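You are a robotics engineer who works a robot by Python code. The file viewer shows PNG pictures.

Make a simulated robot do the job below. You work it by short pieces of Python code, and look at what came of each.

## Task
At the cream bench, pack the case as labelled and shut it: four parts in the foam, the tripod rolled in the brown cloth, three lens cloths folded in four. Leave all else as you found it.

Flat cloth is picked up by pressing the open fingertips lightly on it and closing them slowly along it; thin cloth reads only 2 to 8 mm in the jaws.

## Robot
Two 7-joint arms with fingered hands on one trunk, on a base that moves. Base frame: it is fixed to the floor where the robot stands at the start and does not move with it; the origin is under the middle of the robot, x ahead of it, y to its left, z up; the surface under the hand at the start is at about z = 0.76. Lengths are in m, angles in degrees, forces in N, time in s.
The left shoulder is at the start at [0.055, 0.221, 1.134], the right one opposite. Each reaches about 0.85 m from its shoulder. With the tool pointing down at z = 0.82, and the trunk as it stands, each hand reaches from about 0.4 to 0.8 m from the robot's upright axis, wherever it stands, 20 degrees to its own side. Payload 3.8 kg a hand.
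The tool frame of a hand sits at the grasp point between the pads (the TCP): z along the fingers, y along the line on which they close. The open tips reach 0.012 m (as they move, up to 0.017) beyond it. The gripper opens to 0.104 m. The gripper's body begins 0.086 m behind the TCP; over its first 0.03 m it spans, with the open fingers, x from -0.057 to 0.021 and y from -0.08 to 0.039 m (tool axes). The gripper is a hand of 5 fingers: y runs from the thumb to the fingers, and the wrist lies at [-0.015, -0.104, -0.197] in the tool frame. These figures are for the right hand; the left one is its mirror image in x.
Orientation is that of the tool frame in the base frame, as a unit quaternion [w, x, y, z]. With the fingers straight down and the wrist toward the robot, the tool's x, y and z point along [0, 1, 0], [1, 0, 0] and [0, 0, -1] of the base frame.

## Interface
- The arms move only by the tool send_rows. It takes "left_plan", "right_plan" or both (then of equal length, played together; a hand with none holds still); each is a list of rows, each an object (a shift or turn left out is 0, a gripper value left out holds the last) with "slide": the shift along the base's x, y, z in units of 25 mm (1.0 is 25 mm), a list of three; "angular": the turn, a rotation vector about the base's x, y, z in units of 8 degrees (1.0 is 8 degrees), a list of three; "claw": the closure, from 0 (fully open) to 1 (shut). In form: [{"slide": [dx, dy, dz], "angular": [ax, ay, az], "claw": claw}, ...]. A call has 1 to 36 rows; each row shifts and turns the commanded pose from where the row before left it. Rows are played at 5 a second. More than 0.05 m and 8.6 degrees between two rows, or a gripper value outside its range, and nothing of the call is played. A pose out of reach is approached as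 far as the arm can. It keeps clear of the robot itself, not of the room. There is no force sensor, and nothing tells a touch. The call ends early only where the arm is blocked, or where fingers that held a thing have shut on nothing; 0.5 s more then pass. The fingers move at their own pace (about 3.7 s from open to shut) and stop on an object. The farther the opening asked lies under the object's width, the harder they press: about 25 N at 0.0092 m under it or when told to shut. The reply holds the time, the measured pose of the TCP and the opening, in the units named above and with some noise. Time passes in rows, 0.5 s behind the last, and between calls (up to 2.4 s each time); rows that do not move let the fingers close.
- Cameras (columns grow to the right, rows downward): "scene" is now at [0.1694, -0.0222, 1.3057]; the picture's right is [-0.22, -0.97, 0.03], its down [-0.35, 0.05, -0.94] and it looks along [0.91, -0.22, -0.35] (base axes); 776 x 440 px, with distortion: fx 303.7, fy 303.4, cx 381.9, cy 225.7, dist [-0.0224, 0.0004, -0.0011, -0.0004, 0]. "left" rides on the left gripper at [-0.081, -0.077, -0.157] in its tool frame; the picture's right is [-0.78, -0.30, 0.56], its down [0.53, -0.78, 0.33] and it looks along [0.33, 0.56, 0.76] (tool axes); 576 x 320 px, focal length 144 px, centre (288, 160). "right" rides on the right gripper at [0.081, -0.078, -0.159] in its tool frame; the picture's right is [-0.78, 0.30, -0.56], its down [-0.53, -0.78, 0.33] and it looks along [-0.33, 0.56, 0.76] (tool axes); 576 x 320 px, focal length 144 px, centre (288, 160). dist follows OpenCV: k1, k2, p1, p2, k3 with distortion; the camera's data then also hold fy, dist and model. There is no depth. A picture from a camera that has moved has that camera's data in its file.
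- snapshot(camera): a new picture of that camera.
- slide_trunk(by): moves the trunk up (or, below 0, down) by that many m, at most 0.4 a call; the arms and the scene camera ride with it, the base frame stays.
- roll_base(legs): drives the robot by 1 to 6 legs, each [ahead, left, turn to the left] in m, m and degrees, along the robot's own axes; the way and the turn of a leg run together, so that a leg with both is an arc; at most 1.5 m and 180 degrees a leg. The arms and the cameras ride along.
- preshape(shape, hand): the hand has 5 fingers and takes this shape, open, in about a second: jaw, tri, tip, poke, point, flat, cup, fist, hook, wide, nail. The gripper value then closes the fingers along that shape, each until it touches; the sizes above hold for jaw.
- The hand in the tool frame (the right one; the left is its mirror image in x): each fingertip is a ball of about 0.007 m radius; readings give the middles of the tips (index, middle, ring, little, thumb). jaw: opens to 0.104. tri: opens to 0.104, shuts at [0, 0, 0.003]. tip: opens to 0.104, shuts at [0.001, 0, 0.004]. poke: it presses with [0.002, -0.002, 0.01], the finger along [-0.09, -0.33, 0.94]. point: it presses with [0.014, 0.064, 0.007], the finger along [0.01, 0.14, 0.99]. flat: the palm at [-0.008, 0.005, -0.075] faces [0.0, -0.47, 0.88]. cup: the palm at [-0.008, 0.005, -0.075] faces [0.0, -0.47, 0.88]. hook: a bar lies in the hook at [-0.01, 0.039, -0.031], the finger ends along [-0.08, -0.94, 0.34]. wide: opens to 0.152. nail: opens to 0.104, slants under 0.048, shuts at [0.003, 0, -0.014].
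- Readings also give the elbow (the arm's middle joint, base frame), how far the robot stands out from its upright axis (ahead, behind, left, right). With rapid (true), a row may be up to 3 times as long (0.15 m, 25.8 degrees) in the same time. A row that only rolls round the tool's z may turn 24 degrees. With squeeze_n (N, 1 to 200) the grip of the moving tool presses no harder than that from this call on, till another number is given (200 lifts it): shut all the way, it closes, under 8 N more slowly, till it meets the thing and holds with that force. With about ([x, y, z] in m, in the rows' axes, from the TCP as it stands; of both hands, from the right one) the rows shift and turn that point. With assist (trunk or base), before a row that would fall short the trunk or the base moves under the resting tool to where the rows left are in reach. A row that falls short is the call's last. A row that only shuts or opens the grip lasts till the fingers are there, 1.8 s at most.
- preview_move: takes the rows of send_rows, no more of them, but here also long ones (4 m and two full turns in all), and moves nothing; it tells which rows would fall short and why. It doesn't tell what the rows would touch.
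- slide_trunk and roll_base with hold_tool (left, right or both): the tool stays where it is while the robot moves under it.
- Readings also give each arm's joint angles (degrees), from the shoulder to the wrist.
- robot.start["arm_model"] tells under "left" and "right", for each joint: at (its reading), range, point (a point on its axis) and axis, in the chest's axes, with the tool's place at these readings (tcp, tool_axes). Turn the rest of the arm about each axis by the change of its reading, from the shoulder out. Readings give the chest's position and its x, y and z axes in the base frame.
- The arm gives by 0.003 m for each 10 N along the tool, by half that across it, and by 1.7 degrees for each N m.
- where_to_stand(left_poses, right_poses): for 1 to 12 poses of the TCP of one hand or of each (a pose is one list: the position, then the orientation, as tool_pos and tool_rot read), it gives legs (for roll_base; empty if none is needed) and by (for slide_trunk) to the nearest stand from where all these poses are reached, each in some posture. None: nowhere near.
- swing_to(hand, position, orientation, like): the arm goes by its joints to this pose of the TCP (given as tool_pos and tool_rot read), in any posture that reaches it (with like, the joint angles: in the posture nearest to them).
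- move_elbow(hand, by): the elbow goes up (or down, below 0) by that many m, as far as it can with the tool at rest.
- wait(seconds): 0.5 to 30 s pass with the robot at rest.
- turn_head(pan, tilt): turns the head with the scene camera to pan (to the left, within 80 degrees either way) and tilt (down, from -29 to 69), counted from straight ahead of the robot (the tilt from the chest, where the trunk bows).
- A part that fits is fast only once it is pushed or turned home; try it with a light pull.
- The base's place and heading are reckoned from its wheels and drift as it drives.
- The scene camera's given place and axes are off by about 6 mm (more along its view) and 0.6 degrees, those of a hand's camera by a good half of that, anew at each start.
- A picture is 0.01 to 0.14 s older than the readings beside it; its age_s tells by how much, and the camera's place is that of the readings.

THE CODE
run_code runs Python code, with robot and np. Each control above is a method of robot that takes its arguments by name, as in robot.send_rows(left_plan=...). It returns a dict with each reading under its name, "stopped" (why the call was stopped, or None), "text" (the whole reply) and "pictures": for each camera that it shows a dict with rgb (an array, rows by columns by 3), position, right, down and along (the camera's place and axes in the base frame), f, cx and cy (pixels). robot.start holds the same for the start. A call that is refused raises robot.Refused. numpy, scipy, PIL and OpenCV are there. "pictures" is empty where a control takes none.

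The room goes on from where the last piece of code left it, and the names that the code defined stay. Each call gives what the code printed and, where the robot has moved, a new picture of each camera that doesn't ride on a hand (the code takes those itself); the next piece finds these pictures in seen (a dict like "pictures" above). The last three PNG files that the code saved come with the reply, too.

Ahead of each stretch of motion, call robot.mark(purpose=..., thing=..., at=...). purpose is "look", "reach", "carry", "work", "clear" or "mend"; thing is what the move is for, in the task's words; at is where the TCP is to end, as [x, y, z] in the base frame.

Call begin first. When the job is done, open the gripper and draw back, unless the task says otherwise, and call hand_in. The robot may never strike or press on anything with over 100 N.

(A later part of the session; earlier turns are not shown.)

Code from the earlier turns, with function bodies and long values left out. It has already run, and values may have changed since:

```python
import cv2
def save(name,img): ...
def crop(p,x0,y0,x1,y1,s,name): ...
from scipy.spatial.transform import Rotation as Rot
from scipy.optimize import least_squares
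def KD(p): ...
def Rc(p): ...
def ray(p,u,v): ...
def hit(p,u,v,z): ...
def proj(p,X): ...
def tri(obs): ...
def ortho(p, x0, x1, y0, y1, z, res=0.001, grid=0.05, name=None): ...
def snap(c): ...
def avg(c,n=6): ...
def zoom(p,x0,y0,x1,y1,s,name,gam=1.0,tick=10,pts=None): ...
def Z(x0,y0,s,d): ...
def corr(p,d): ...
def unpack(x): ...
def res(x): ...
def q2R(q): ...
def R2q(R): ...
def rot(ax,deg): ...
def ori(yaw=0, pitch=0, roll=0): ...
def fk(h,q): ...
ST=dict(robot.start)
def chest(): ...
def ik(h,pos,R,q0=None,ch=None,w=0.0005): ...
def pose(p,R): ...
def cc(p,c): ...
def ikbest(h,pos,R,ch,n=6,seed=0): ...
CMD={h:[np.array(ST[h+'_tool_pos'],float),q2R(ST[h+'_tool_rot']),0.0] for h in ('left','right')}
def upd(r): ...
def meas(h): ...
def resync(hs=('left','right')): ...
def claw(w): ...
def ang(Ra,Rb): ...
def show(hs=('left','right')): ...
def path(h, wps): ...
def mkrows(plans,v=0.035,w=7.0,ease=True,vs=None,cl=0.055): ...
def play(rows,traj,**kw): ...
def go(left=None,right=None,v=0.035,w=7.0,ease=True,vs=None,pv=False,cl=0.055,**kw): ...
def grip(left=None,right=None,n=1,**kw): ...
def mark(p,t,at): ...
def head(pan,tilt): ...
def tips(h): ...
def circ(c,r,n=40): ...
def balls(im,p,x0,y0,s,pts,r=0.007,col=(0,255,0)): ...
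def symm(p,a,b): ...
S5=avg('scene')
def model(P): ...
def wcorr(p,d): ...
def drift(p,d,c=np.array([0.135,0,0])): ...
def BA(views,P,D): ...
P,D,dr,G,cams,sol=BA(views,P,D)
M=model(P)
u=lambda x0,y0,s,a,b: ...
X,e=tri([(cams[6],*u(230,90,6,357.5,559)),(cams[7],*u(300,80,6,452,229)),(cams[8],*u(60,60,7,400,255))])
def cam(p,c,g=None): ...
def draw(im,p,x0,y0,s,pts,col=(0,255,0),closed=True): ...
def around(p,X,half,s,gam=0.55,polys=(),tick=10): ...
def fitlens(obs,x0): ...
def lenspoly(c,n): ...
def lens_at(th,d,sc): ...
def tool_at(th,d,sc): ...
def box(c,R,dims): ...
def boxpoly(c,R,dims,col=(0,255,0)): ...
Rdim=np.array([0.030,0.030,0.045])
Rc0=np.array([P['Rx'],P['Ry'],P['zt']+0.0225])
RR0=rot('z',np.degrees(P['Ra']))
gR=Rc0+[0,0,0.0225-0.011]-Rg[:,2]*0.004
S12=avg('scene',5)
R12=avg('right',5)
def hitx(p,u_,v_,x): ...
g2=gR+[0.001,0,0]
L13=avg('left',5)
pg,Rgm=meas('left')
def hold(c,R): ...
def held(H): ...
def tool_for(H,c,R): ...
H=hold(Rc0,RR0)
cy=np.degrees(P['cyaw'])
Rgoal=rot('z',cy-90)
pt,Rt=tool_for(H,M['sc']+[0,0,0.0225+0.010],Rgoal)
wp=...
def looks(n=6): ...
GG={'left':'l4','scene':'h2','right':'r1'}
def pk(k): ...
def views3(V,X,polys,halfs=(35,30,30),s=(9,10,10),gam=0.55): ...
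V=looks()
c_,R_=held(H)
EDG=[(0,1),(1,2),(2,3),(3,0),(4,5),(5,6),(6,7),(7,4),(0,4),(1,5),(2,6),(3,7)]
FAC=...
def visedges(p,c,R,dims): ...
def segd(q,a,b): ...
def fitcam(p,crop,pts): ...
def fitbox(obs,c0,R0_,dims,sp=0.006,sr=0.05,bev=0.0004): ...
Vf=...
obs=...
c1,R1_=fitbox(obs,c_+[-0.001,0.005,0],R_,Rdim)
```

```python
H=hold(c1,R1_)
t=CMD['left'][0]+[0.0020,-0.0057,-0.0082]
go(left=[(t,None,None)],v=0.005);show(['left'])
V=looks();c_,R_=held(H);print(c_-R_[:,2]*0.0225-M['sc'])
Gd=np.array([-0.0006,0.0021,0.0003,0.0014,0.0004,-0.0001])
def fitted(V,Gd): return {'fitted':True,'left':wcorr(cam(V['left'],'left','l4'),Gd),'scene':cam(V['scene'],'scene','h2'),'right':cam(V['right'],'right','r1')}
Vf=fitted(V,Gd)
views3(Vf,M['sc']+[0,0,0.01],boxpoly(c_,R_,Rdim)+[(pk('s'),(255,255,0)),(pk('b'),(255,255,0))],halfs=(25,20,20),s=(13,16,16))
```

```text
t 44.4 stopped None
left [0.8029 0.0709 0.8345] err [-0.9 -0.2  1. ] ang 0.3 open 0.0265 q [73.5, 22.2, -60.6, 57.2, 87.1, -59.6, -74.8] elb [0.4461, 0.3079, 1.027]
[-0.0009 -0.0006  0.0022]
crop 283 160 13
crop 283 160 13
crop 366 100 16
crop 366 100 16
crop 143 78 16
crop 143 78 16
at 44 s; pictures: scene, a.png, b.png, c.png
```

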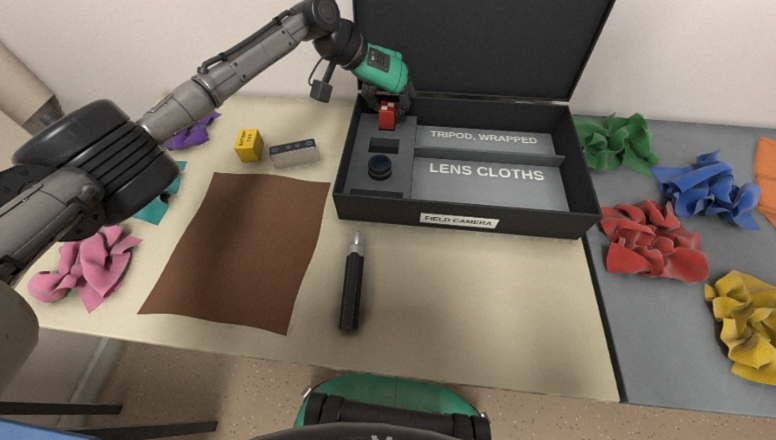

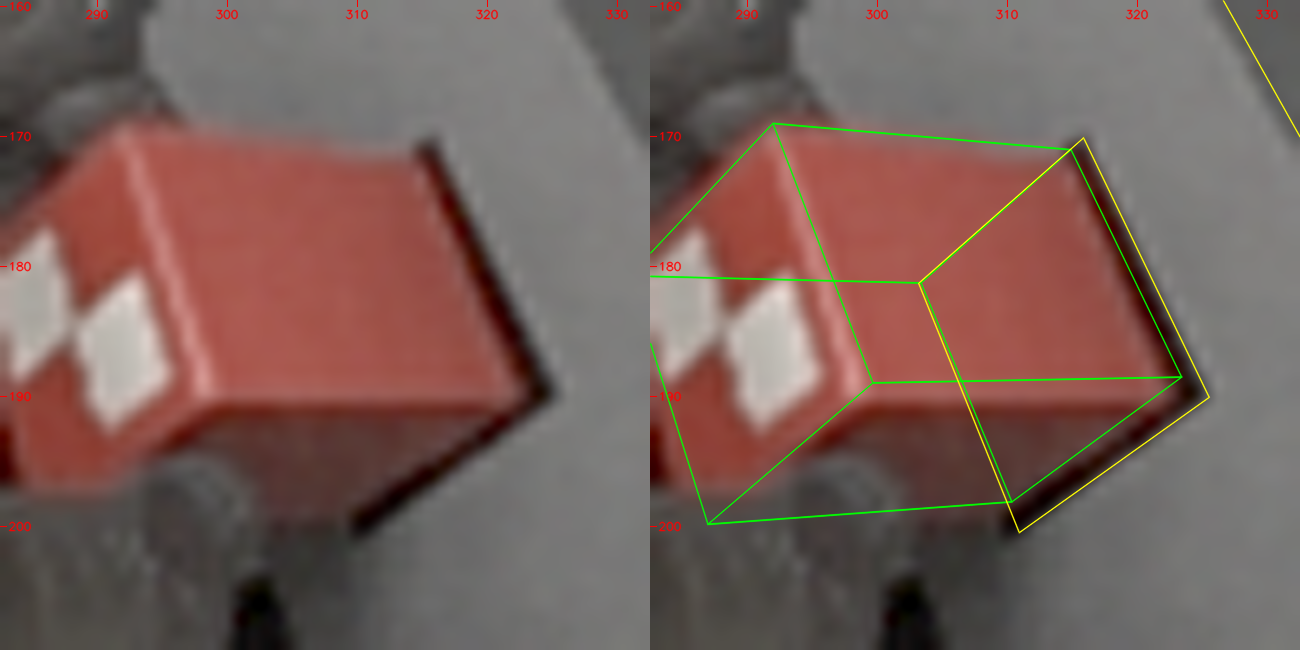

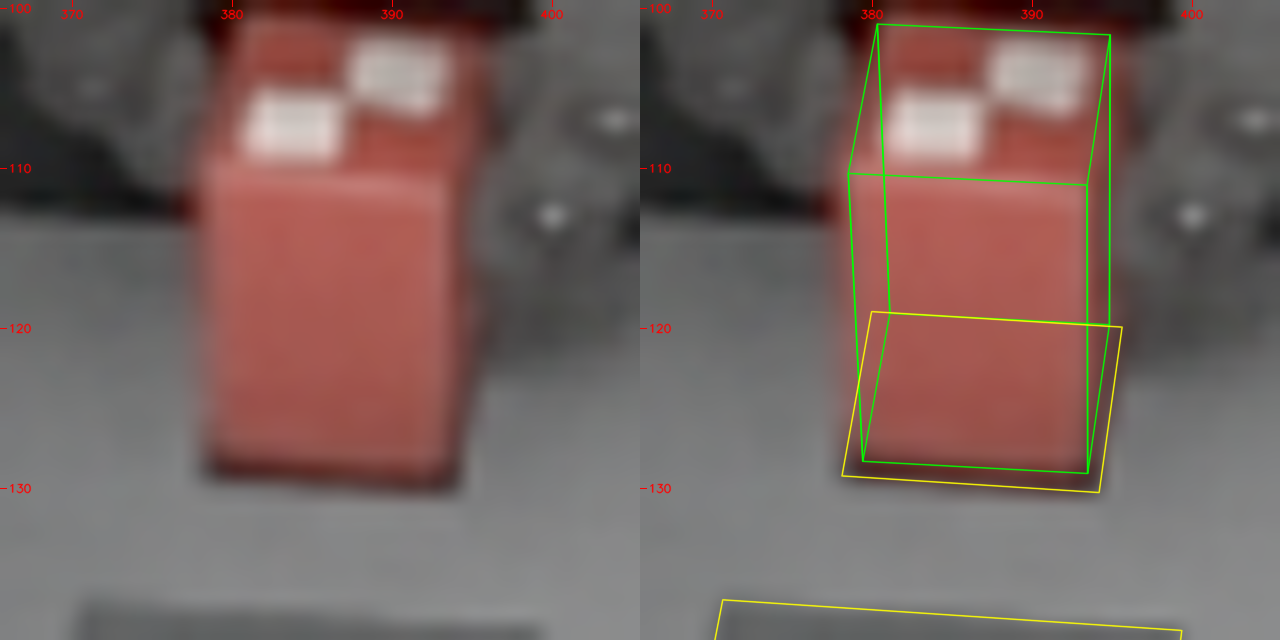

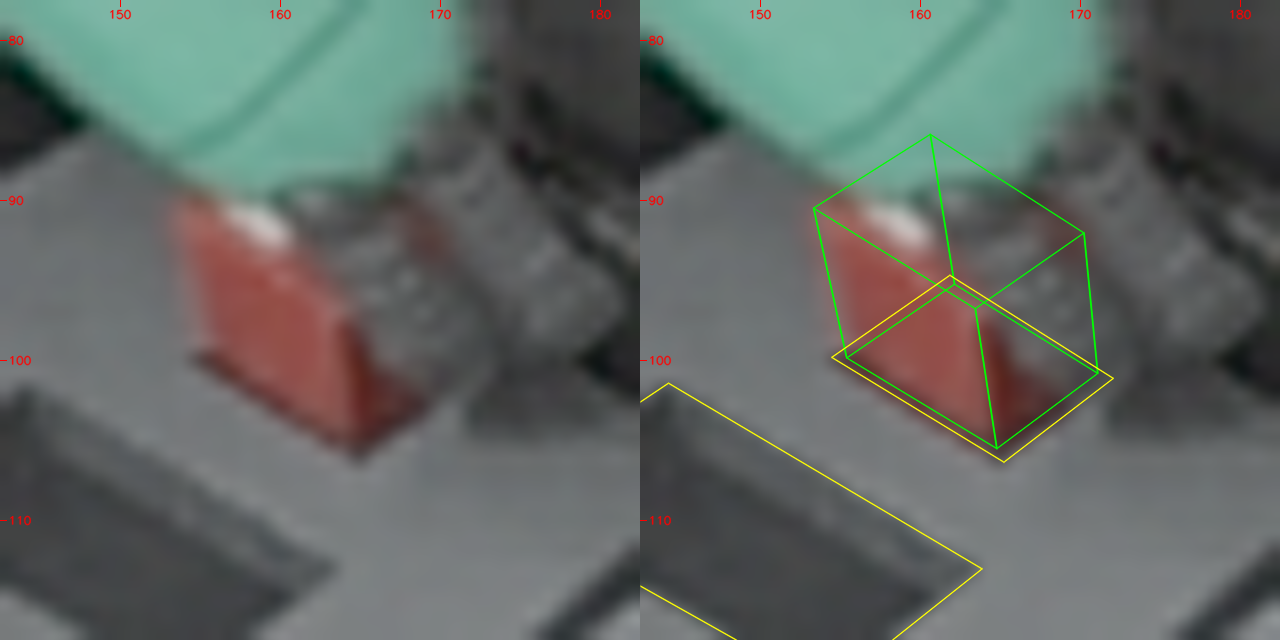

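```python
def shift(a,b,roi):
    x0,y0,x1,y1=roi
    A=cv2.cvtColor(a['rgb'],cv2.COLOR_RGB2GRAY).astype(np.float32);B=cv2.cvtColor(b['rgb'],cv2.COLOR_RGB2GRAY).astype(np.float32)
    s=4;T=cv2.resize(A[y0:y1,x0:x1],None,fx=s,fy=s,interpolation=cv2.INTER_CUBIC);I=cv2.resize(B[y0-10:y1+10,x0-10:x1+10],None,fx=s,fy=s,interpolation=cv2.INTER_CUBIC)
    m=cv2.matchTemplate(I,T,cv2.TM_CCOEFF_NORMED);_,mx,_,loc=cv2.minMaxLoc(m);return np.array(loc)/s-10,mx
t=CMD['left'][0]+[0,0,-0.007]
go(left=[(t,None,None)],v=0.004);show(['left'])
La=avg('left',3);sh,mx=shift(V['left'],La,(281,176,298,194));print(sh,mx)
ez_=(meas('left')[0]-CMD['left'][0])[2]
if np.abs(sh).max()<1.3 and ez_<0.0025:
    t=t+[0,0,-0.0155];go(left=[(t,None,None)],v=0.006);show(['left'])
    Lb=avg('left',3);print(shift(V['left'],Lb,(281,176,298,194)))
    save('a.png',np.hstack([zoom(La,265,150,335,220,9,None,gam=0.55),zoom(Lb,265,150,335,220,9,None,gam=0.55)]))
else: zoom(La,265,150,335,220,9,'a.png',gam=0.55)
```

```text
t 45.1 stopped None
left [0.8025 0.0707 0.8315] err [-1.3 -0.4  5. ] ang 0.7 open 0.0273 q [73.0, 22.1, -60.4, 57.1, 87.0, -59.1, -75.3] elb [0.4451, 0.307, 1.0252]
[0.25 0.  ] 0.9647364020347595
at 45 s; pictures: scene, a.png
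```

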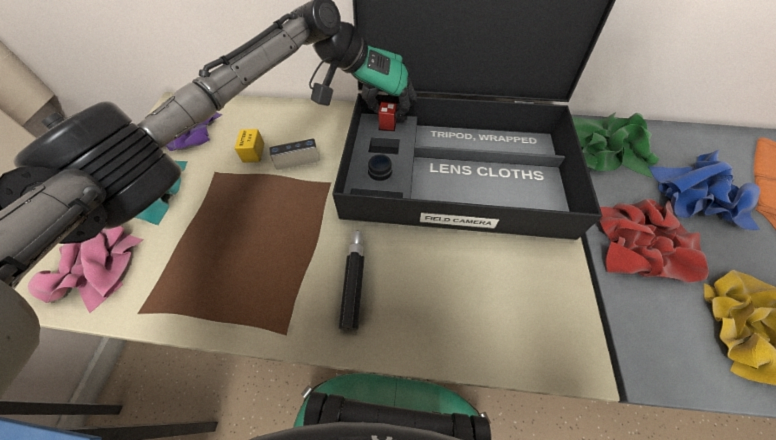

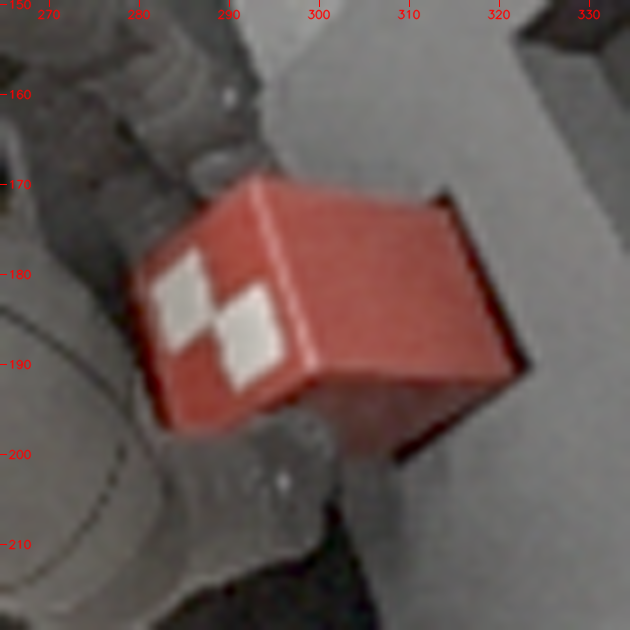

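```python
V2=looks(12)
def lum(p):
    q=dict(p);g=cv2.cvtColor(p['rgb'],cv2.COLOR_RGB2GRAY);q['rgb']=np.dstack([g]*3);return q
def stretch(im,lo=1,hi=99):
    a,b=np.percentile(im[30:,40:],[lo,hi]);return np.clip((im.astype(float)-a)/(b-a)*255,0,255).astype(np.uint8)
save('a.png',np.hstack([stretch(zoom(lum(v['left']),283,160,333,210,13,None,gam=0.7),1,95) for v in (V,V2)]))
save('b.png',np.hstack([stretch(zoom(lum(v['scene']),370,100,404,140,18,None,gam=0.7),1,95) for v in (V,V2)]))
save('c.png',np.hstack([stretch(zoom(lum(v['right']),145,82,180,112,18,None,gam=0.7),1,80) for v in (V,V2)]))
print(ST['left_fingertips'])
```

```text
[[-0.0091, 0.0171, 0.0034], [0.0094, 0.0192, 0.0035], [0.0253, -0.0046, -0.0665], [0.0366, -0.0053, -0.0705], [-0.0003, -0.0242, 0.0031]]
at 45 s; pictures: a.png, b.png, c.png
```

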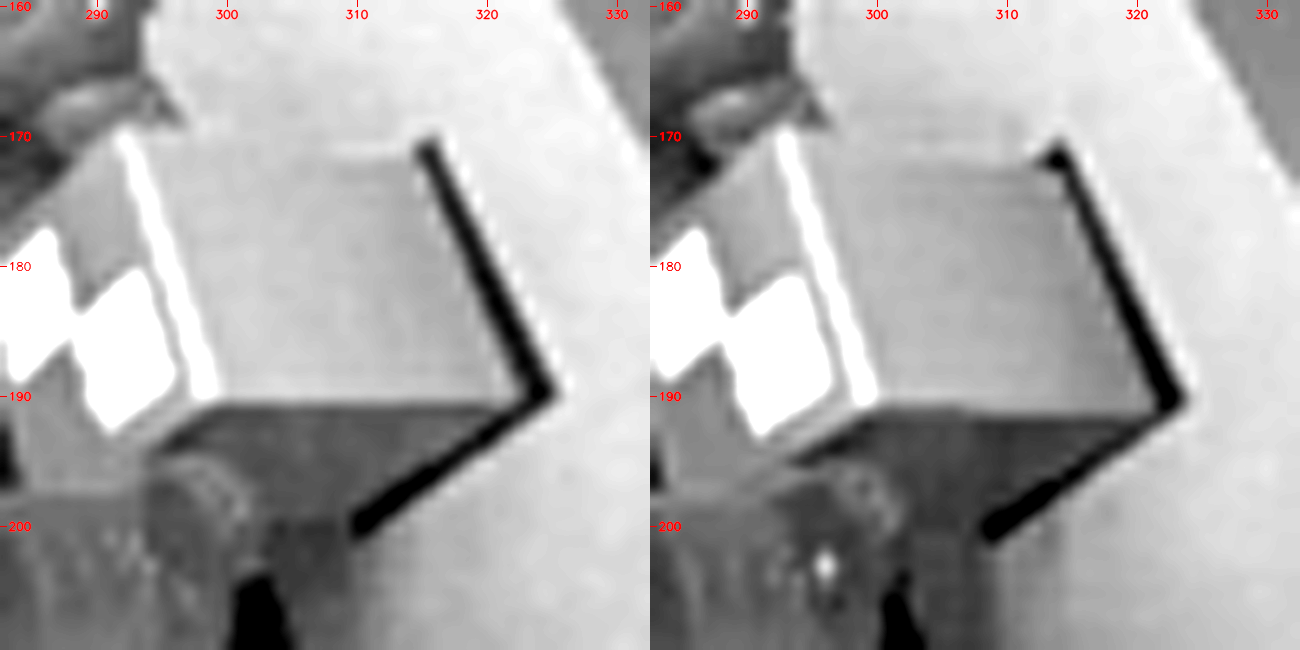

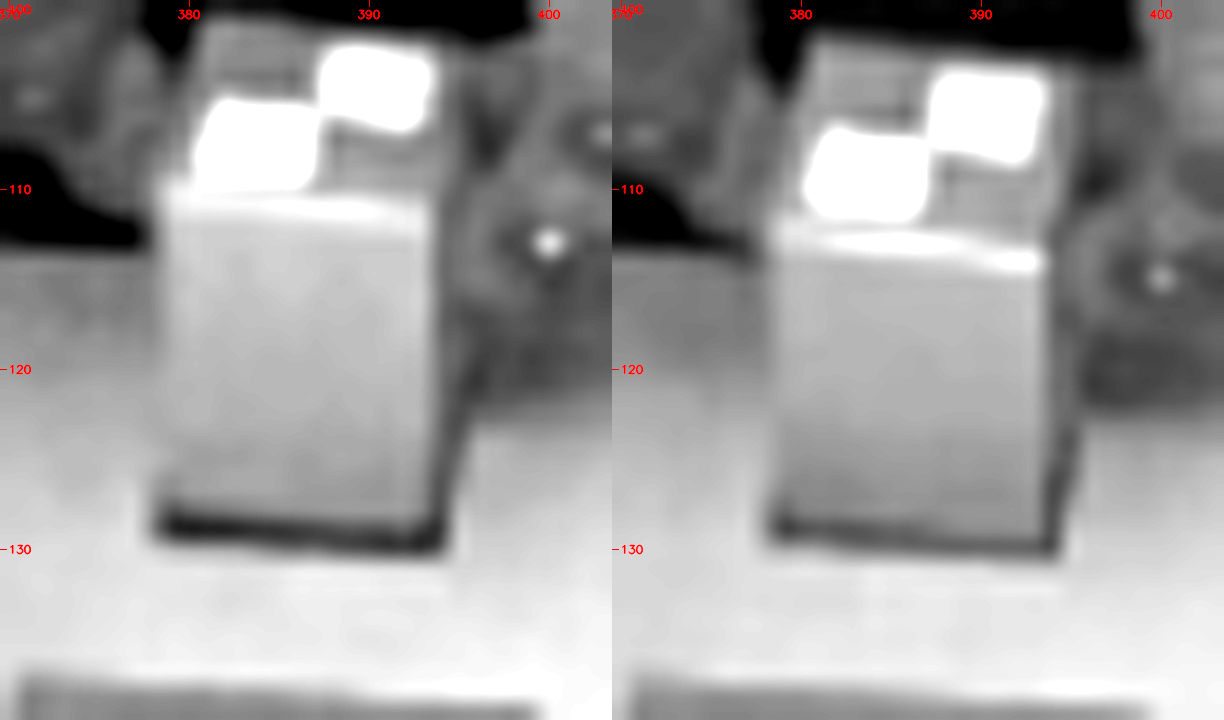

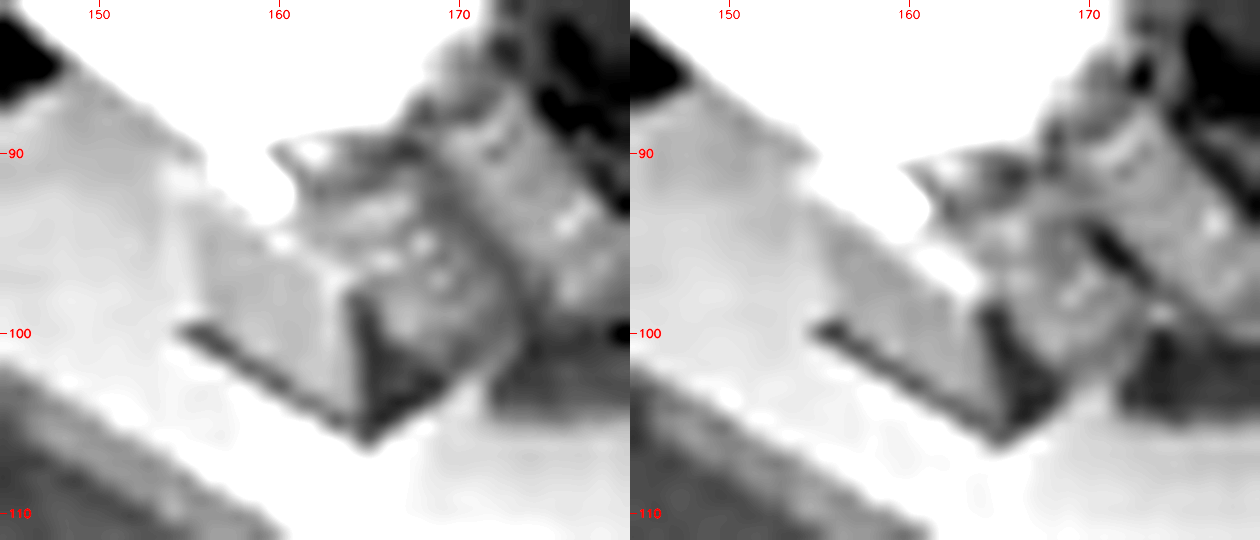

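```python
c_,R_=held(H)
def about(c,Rr,d=(0,0,0),h='left'):
    return c+Rr@(CMD[h][0]-c)+np.array(d),Rr@CMD[h][1]
pa,Ra=about(c_,rot('z',2.5),[-0.0010,-0.0002,0.005])
mark('mend','red block',pa-[0,0,0.024])
go(left=[(CMD['left'][0]+[0,0,0.005],None,None),(pa,Ra,None),(pa+[0,0,-0.0065],None,None)],v=0.003,w=1.5);show(['left'])
V3=looks(8)
save('a.png',np.hstack([stretch(zoom(lum(v['left']),283,160,333,210,13,None,gam=0.7),1,95) for v in (V2,V3)]))
save('b.png',np.hstack([stretch(zoom(lum(v['scene']),370,100,404,140,18,None,gam=0.7),1,95) for v in (V2,V3)]))
```

```text
t 46.8 stopped None
left [0.802  0.0706 0.8256] err [-1.  -0.4  0.6] ang 0.5 open 0.025 q [72.2, 22.6, -60.7, 58.5, 85.4, -57.7, -72.2] elb [0.443, 0.31, 1.0219]
at 47 s; pictures: scene, a.png, b.png
```

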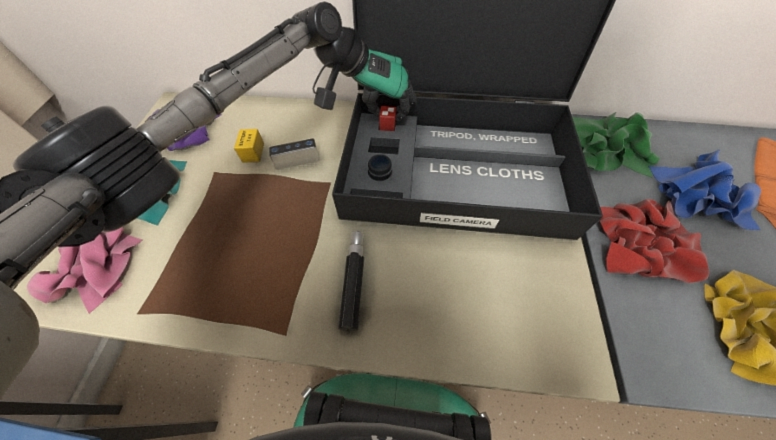

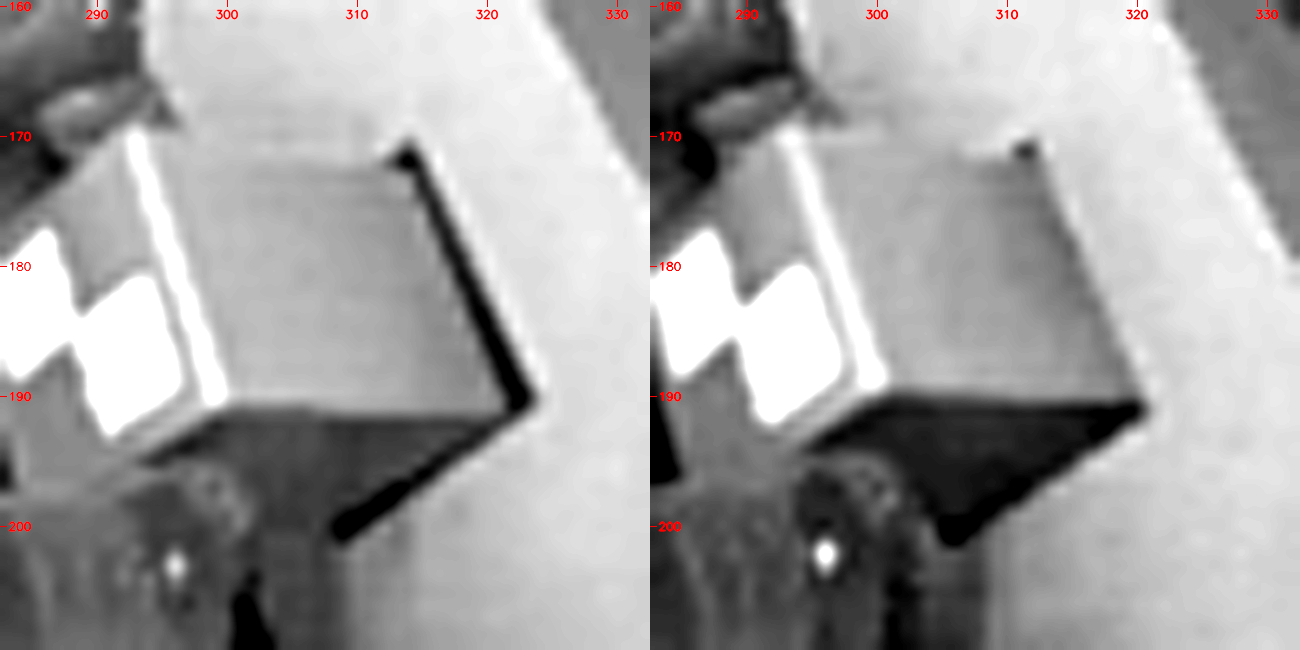

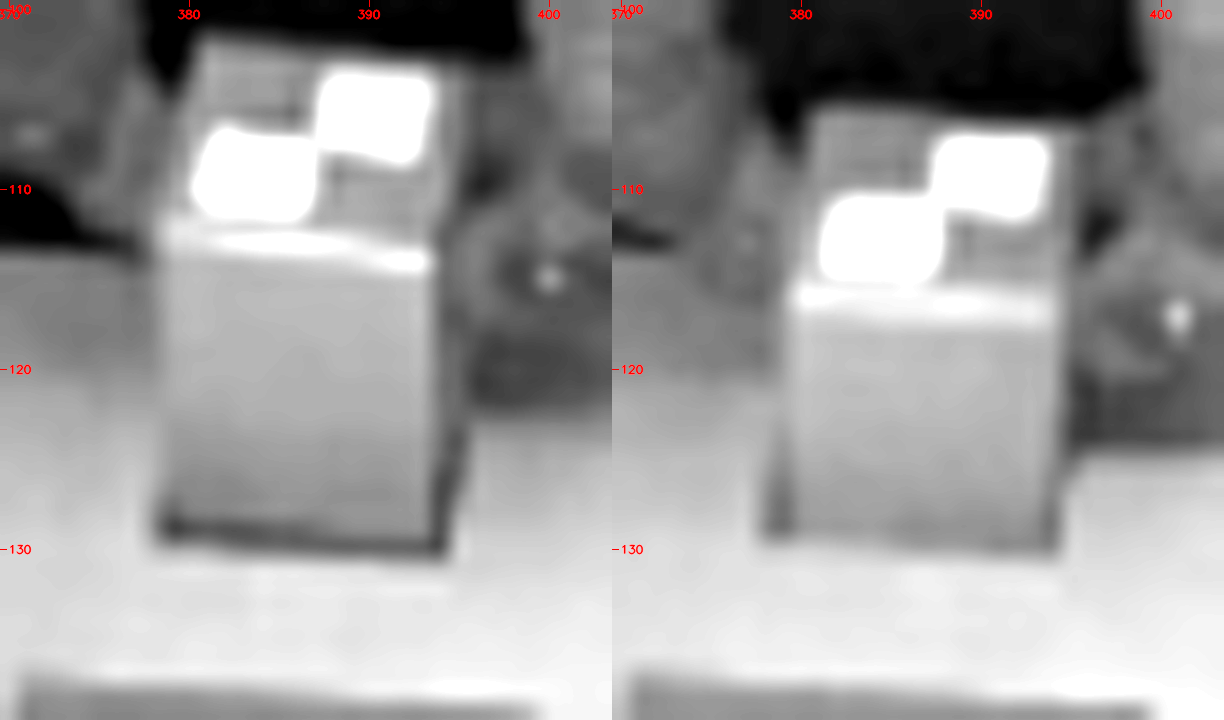

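```python
t=CMD['left'][0]+[0.0005,0,-0.0135]
mark('carry','red block',t)
go(left=[(t,None,None)],v=0.006);show(['left'])
mark('clear','red block',t+[0,0,0.07])
grip(left=claw(0.043))
Ydim=np.array([0.056,0.038,0.040]);Yc0=np.array([P['Yx'],P['Yy'],P['zt']+0.020]);YR0=rot('z',np.degrees(P['Ya']))
Rg=ori(np.degrees(P['Ya']),0,15)
gY=Yc0+[0,0,0.020-0.010]-Rg[:,2]*0.004
pre=gY+[0,0,0.042]
wp=[(t+[-0.003,0,0.055],None,None),([0.765,0.20,0.90],ori(-50,0,18),claw(0.062)),(pre+[0.005,-0.02,0.025],Rg,claw(0.085)),(pre,Rg,None)]
go(left=wp,pv=True)
mark('reach','battery',pre)
go(left=wp);show(['left'])
V=looks(5)
pl=boxpoly(Yc0,YR0,Ydim)
save('a.png',np.hstack([around(cam(V['left'],'left'),Yc0,40,7,polys=pl),around(cam(V['scene'],'scene','h2'),Yc0,40,7,polys=pl)]))
pl=boxpoly(M['sc']+[0,0,0.0025],Rgoal,Rdim)[:1]+[(pk('s'),(255,255,0))]
save('b.png',np.hstack([around(cam(V['scene'],'scene','h2'),M['sc'],25,11,polys=pl),around(cam(V['right'],'right','r1'),M['sc'],25,11,polys=pl)]))
```

```text
t 48.0 stopped None
left [0.8033 0.071  0.813 ] err [-0.2  0.   1.5] ang 0.5 open 0.0254 q [71.3, 21.7, -60.6, 56.7, 85.4, -56.8, -73.9] elb [0.4421, 0.3061, 1.0171]
preview 18 rows: every row is in reach
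left fingertips at the last pose, as now bent (base frame): [[0.751, 0.359, 0.833], [0.747, 0.376, 0.837], [0.713, 0.37, 0.899], [0.711, 0.38, 0.909], [0.692, 0.358, 0.836]]
t 53.9 stopped None
left [0.721  0.3625 0.8385] err [-0.8  0.6  0.7] ang 0.3 open 0.0874 q [63.1, 59.7, -60.8, 96.7, 36.4, -71.8, 43.4] elb [0.3331, 0.461, 1.0459]
crop 277 146 7
crop 209 104 7
crop 361 98 11
crop 138 75 11
at 54 s; pictures: scene, a.png, b.png
```

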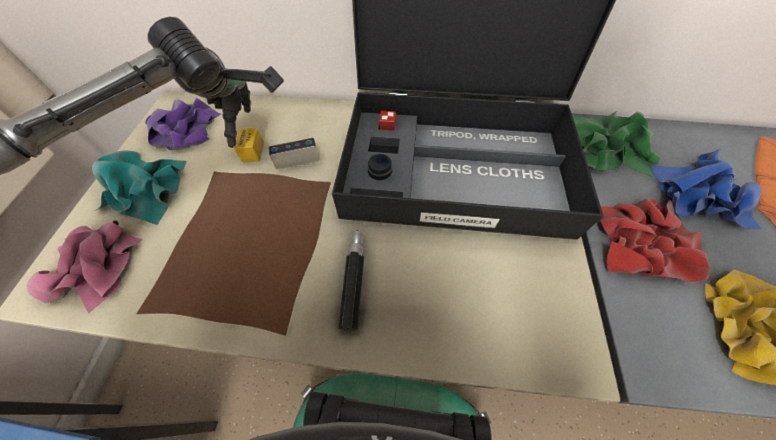

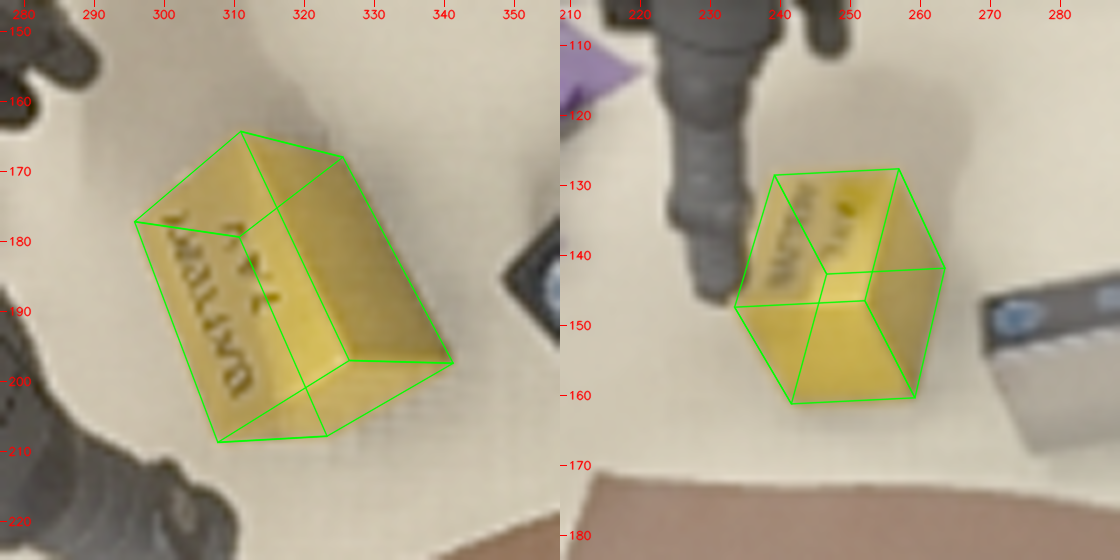

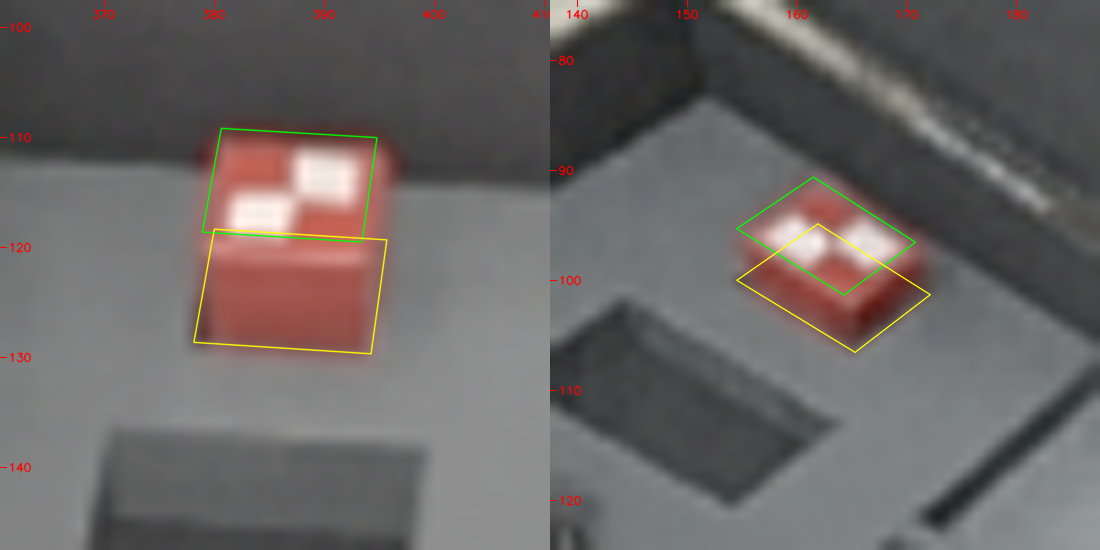

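```python
for hh in(0.0445,0.047): print(hh,proj(cams[7],circ(X-[0,0,hh],0.021,200))[:,1].max(),'seen',80+412/6-.5, proj(cams[6],circ(X-[0,0,hh],0.021,200))[:,0].max(),'seen',230+535/6-.5)
mark('reach','battery',gY)
go(left=[(gY+[0,0,0.015],None,claw(0.080)),(gY+[0.0005,0,0],None,claw(0.074))],v=0.016)
grip(left=1.0,squeeze_n=16);show(['left']);print(ST['left_fingertips'])
pg,Rgm=meas('left');H=hold(Yc0,YR0);Lg=avg('left',4)
pt,Rt=tool_for(H,M['bc']+[0.0015,-0.004,0.020+0.007],Rgoal)
wp=[(pg+[0,0,0.055],None,None),([0.728,0.23,0.895],ori(-45,0,15),None),(pt+[0,0.012,0.058],Rt,None),(pt,Rt,None)]
go(left=wp,pv=True)
mark('carry','battery',pt-[0,0,0.025])
go(left=wp,vs=[0.03,0.035,0.035,0.02]);show(['left']);print(ST['left_fingertips'])
V=looks(8);c_,R_=held(H);print(shift(Lg,V['left'],(278,176,300,200)))
views3(fitted(V,Gd),M['bc']+[0,0,0.015],boxpoly(c_,R_,Ydim)+[(pk('b'),(255,255,0))],halfs=(35,27,27),s=(9,12,12))
```

```text
0.0445 146.8396659911444 seen 148.16666666666669 317.4908784399021 seen 318.6666666666667
0.047 147.92759065729697 seen 148.16666666666669 318.15247101511505 seen 318.6666666666667
t 56.9 stopped None
left [0.7217 0.3623 0.796 ] err [-0.6  0.4  0.2] ang 0.2 open 0.0515 q [59.6, 57.8, -62.1, 93.5, 32.8, -67.5, 45.5] elb [0.333, 0.4549, 1.031]
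[[-0.009, 0.0323, 0.0042], [0.008, 0.0331, 0.0043], [0.0246, -0.0064, -0.0616], [0.0355, -0.0077, -0.0673], [0.0006, -0.0337, 0.0025]]
preview 19 rows: every row is in reach
left fingertips at the last pose, as now bent (base frame): [[0.734, 0.039, 0.829], [0.75, 0.039, 0.833], [0.749, 0.079, 0.901], [0.758, 0.08, 0.909], [0.741, 0.106, 0.832]]
t 61.5 stopped None
left [0.7409 0.0714 0.8348] err [-0.7 -0.5  0.9] ang 0.3 open 0.0499 q [69.6, 31.4, -61.6, 75.5, 86.5, -61.6, -62.9] elb [0.4228, 0.3521, 1.017]
[[-0.0089, 0.0316, 0.003], [0.0086, 0.0329, 0.0043], [0.025, -0.0038, -0.0648], [0.0372, -0.0044, -0.0703], [0.0018, -0.0346, 0.0029]]
(array([10.  , -1.25]), 0.1922048032283783)
crop 270 149 9
crop 270 149 9
crop 356 111 12
crop 356 111 12
crop 121 81 12
crop 121 81 12
at 62 s; pictures: scene, a.png, b.png, c.png
```

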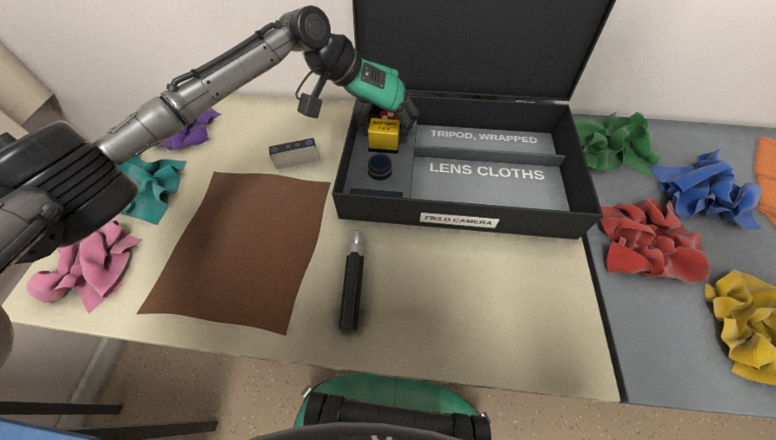

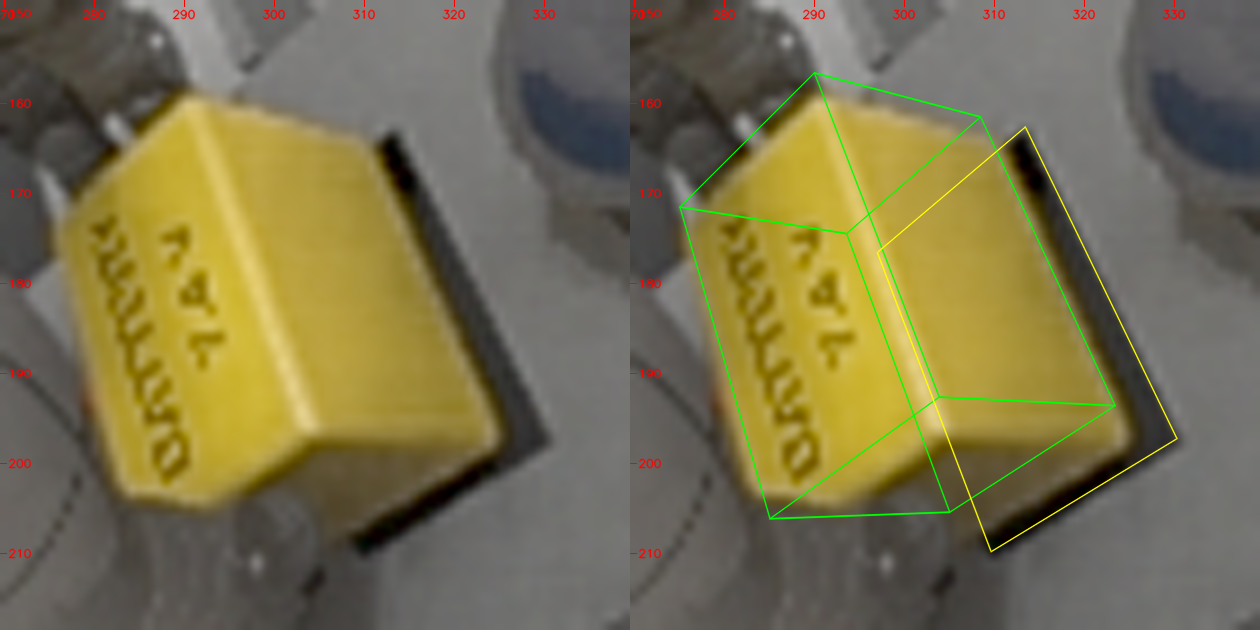

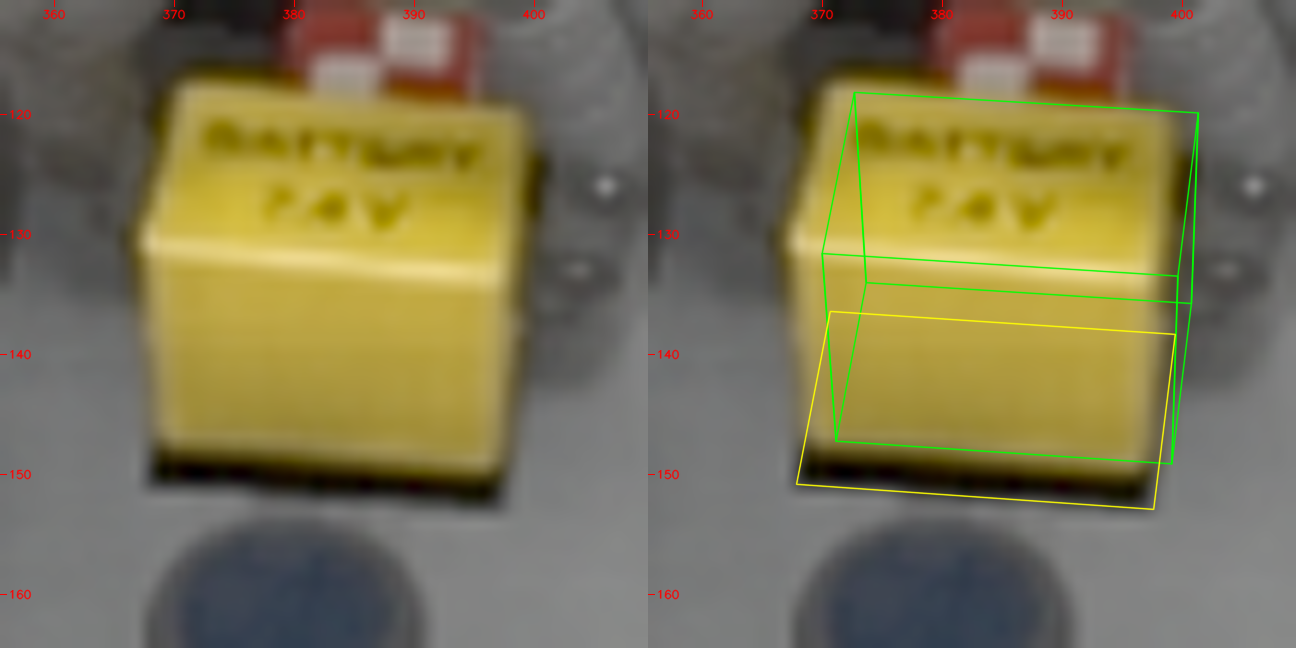

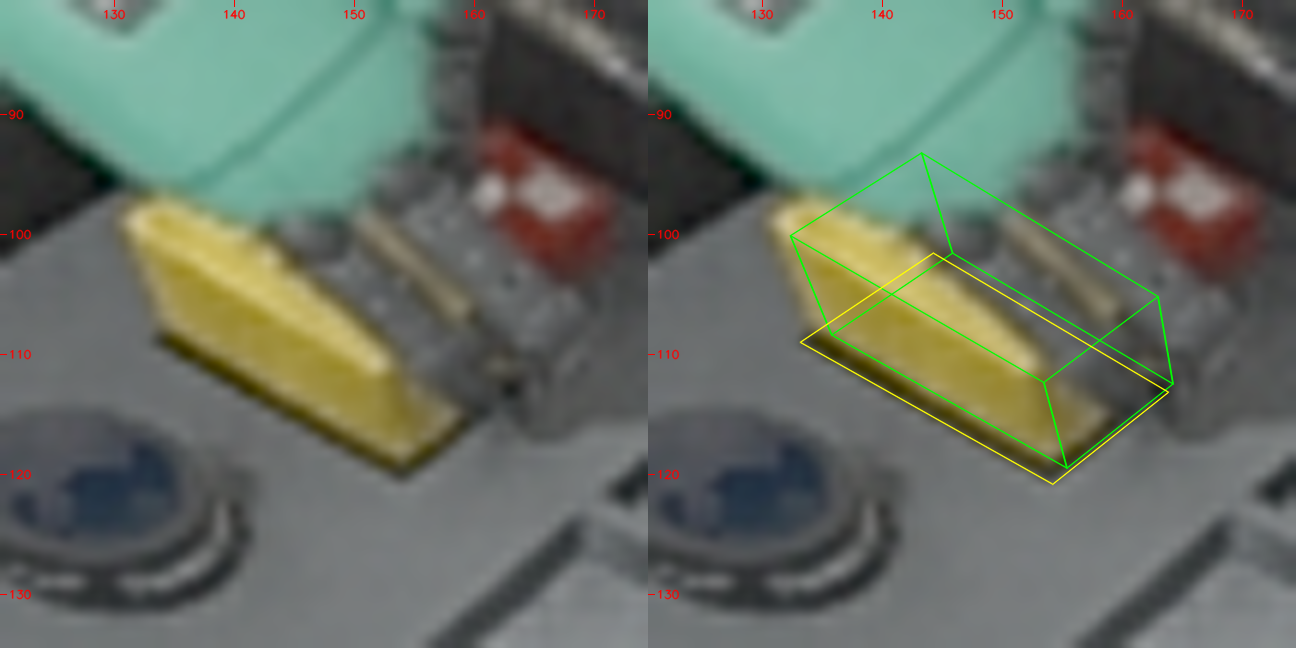

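```python
Vf=fitted(V,Gd);Vf['left']=fitcam(cam(V['left'],'left','l4'),(270,149,9),dict(bFR=(395,128),bFL=(552,440),bBL=(360,557)))
obs=[(Vf['left'],(270,149,9),[(200,115),(255,270),(305,415),(230,100),(350,138),(388,180),(440,290),(495,410),(340,440),(470,444),(470,463),(380,515),(90,180),(150,125),(62,260),(110,460),(240,485),(290,450)],None),
(Vf['scene'],(356,111,12),[(220,82),(480,104),(200,246),(450,271),(165,130),(148,205),(146,300),(155,420),(200,449),(450,470),(523,150),(510,240),(499,330),(497,440)],None),
(Vf['right'],(121,81,12),[(130,250),(155,310),(200,345),(360,438),(395,395),(402,445),(435,440),(180,250),(340,345)],None)]
for dm in ([0.056,0.038,0.040],[0.057,0.039,0.042]):
    c1,R1_=fitbox(obs,c_+[0,0.004,0],R_,np.array(dm),bev=0.0002)
Ydim=np.array(dm)
print(M['bc'],cy-90)
views3(Vf,M['bc']+[0,0,0.015],boxpoly(c1,R1_,Ydim)+[(pk('b'),(255,255,0))],halfs=(35,27,27),s=(9,12,12))
```

```text
cam [ 0.0007  0.0011 -0.0012  0.0012  0.001  -0.0014] [ 0.1 -0.1 -0.2  0.2  0.2 -0.1]
centre [0.7406 0.0764 0.8221] bottom [0.7404 0.0767 0.8021] axis [ 0.0099 -0.0129  0.9999] yaw -90.40503162357572 sd [0.0004 0.0003 0.0006 0.0101 0.0132 0.0111] res [ 0.   0.1 -0.   0.4 -0.4  0.6  1.   1.3 -0.4 -0.4  0.5  0.4  1.1  0.8  0.3  0.7  0.1 -0.   0.5  0.5 -0.   0.2  0.3  0.2  0.   0.2  1.2  1.   0.3 -0.4  0.6
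  0.6  0.   0.2  0.2  0.1  1.6 -0.   1.3 -0.3 -0.4]
centre [0.7417 0.0758 0.8206] bottom [0.7415 0.0761 0.7996] axis [ 0.0057 -0.0125  0.9999] yaw -90.24822821251749 sd [0.0004 0.0002 0.0005 0.008  0.0097 0.0092] res [ 0.1  0.1 -0.   0.1 -0.6  0.   0.4  0.6 -0.4 -0.3  0.1 -0.1  0.7  0.4 -0.2  0.2  0.  -0.1  0.2  0.2 -0.1  0.2  0.4  0.4 -0.1  0.   0.5  0.3  0.1  0.2 -0.1
  0.2 -0.2 -0.1  0.  -0.1  1.1  0.7  0.5 -0.3 -0.4]
[0.7407 0.0759 0.7929] -89.21360868861304
crop 270 150 9
crop 270 150 9
crop 356 111 12
crop 356 111 12
crop 121 81 12
crop 121 81 12
at 62 s; pictures: a.png, b.png, c.png
```

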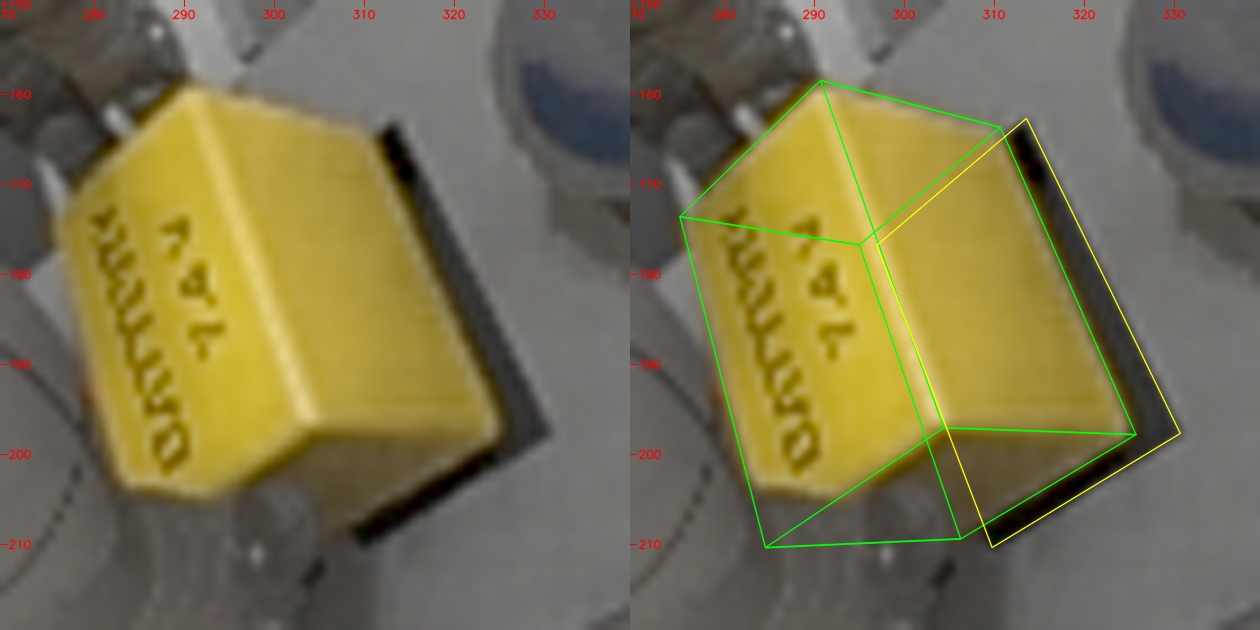

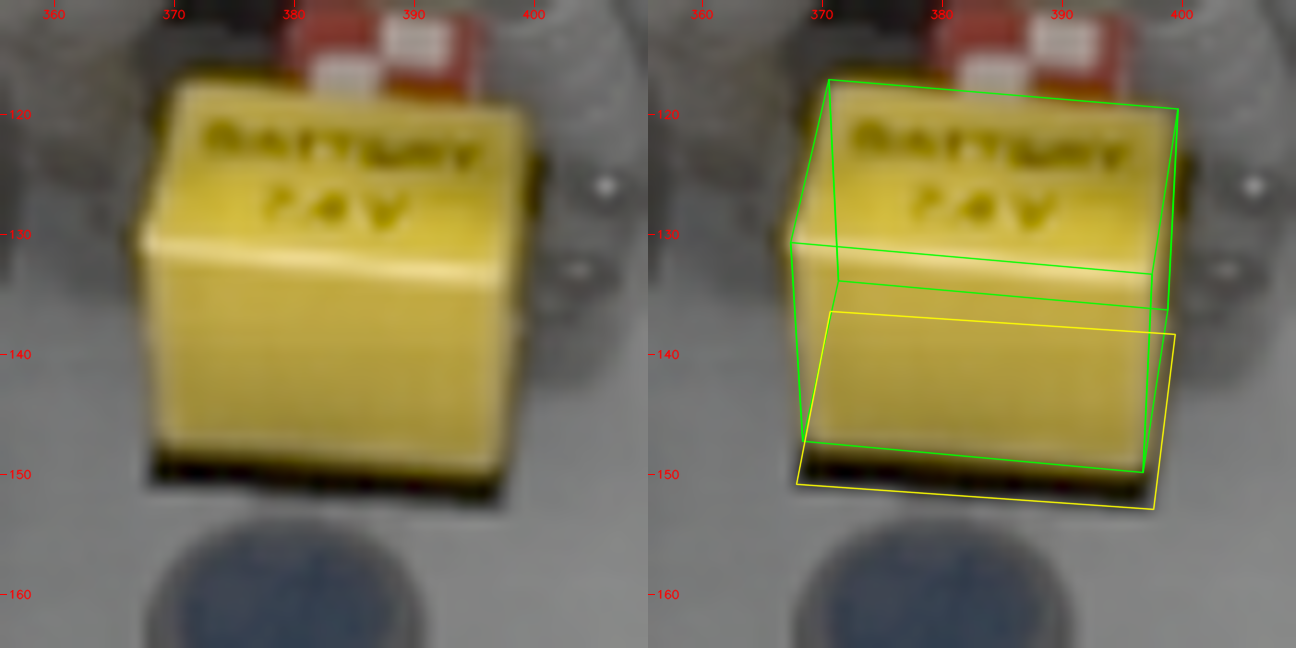

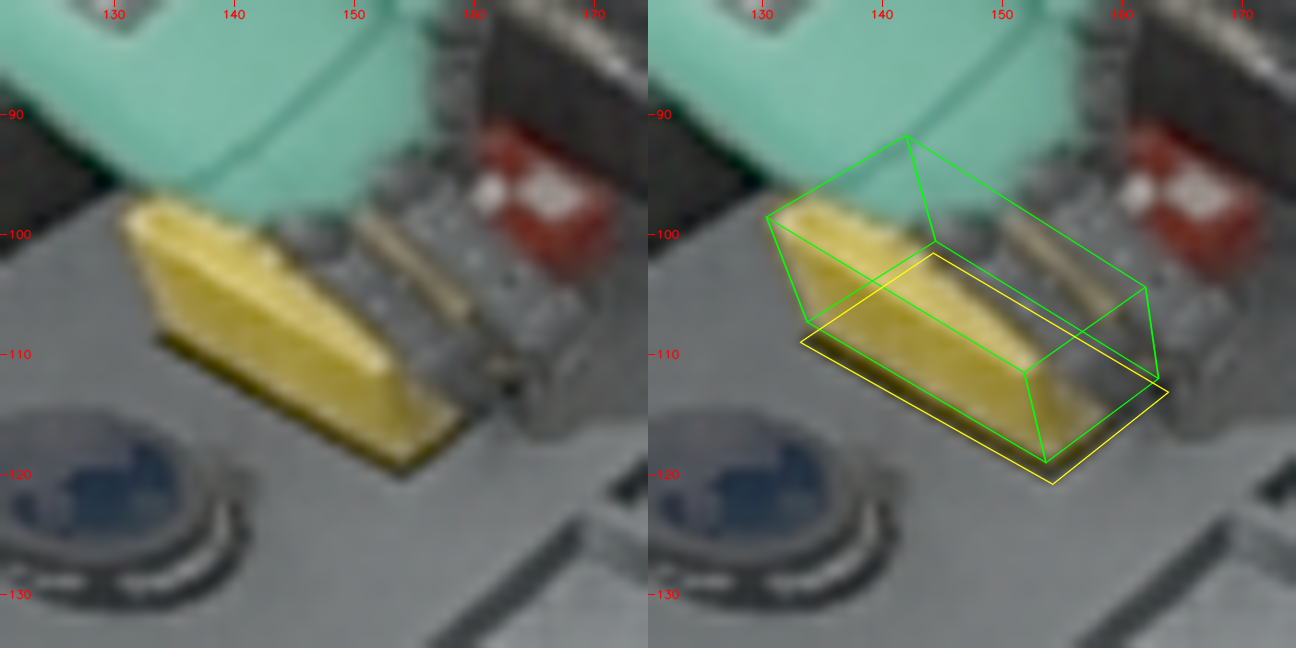

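```python
H=hold(c1,R1_)
pa,Ra=about(c1,rot('z',1.3),[-0.0016,-0.0002,-0.0057])
go(left=[(pa,Ra,None)],v=0.004,w=1.5);show(['left'])
V3=looks(10);c_,R_=held(H);print(c_-R_[:,2]*0.021-M['bc'])
save('a.png',stretch(zoom(lum(V3['left']),285,155,340,215,15,None,gam=0.7),1,90))
save('b.png',np.hstack([stretch(zoom(lum(V3['scene']),362,125,404,160,16,None,gam=0.7),1,90),stretch(zoom(lum(V3['right']),127,95,167,130,16,None,gam=0.7),1,80)]))
```

```text
t 62.4 stopped None
left [0.7393 0.0714 0.8284] err [-0.8 -0.3  0.2] ang 0.4 open 0.0495 q [69.9, 32.1, -63.5, 76.0, 86.7, -59.8, -61.6] elb [0.4219, 0.354, 1.018]
[-0.0009  0.0001  0.0003]
at 62 s; pictures: scene, a.png, b.png
```

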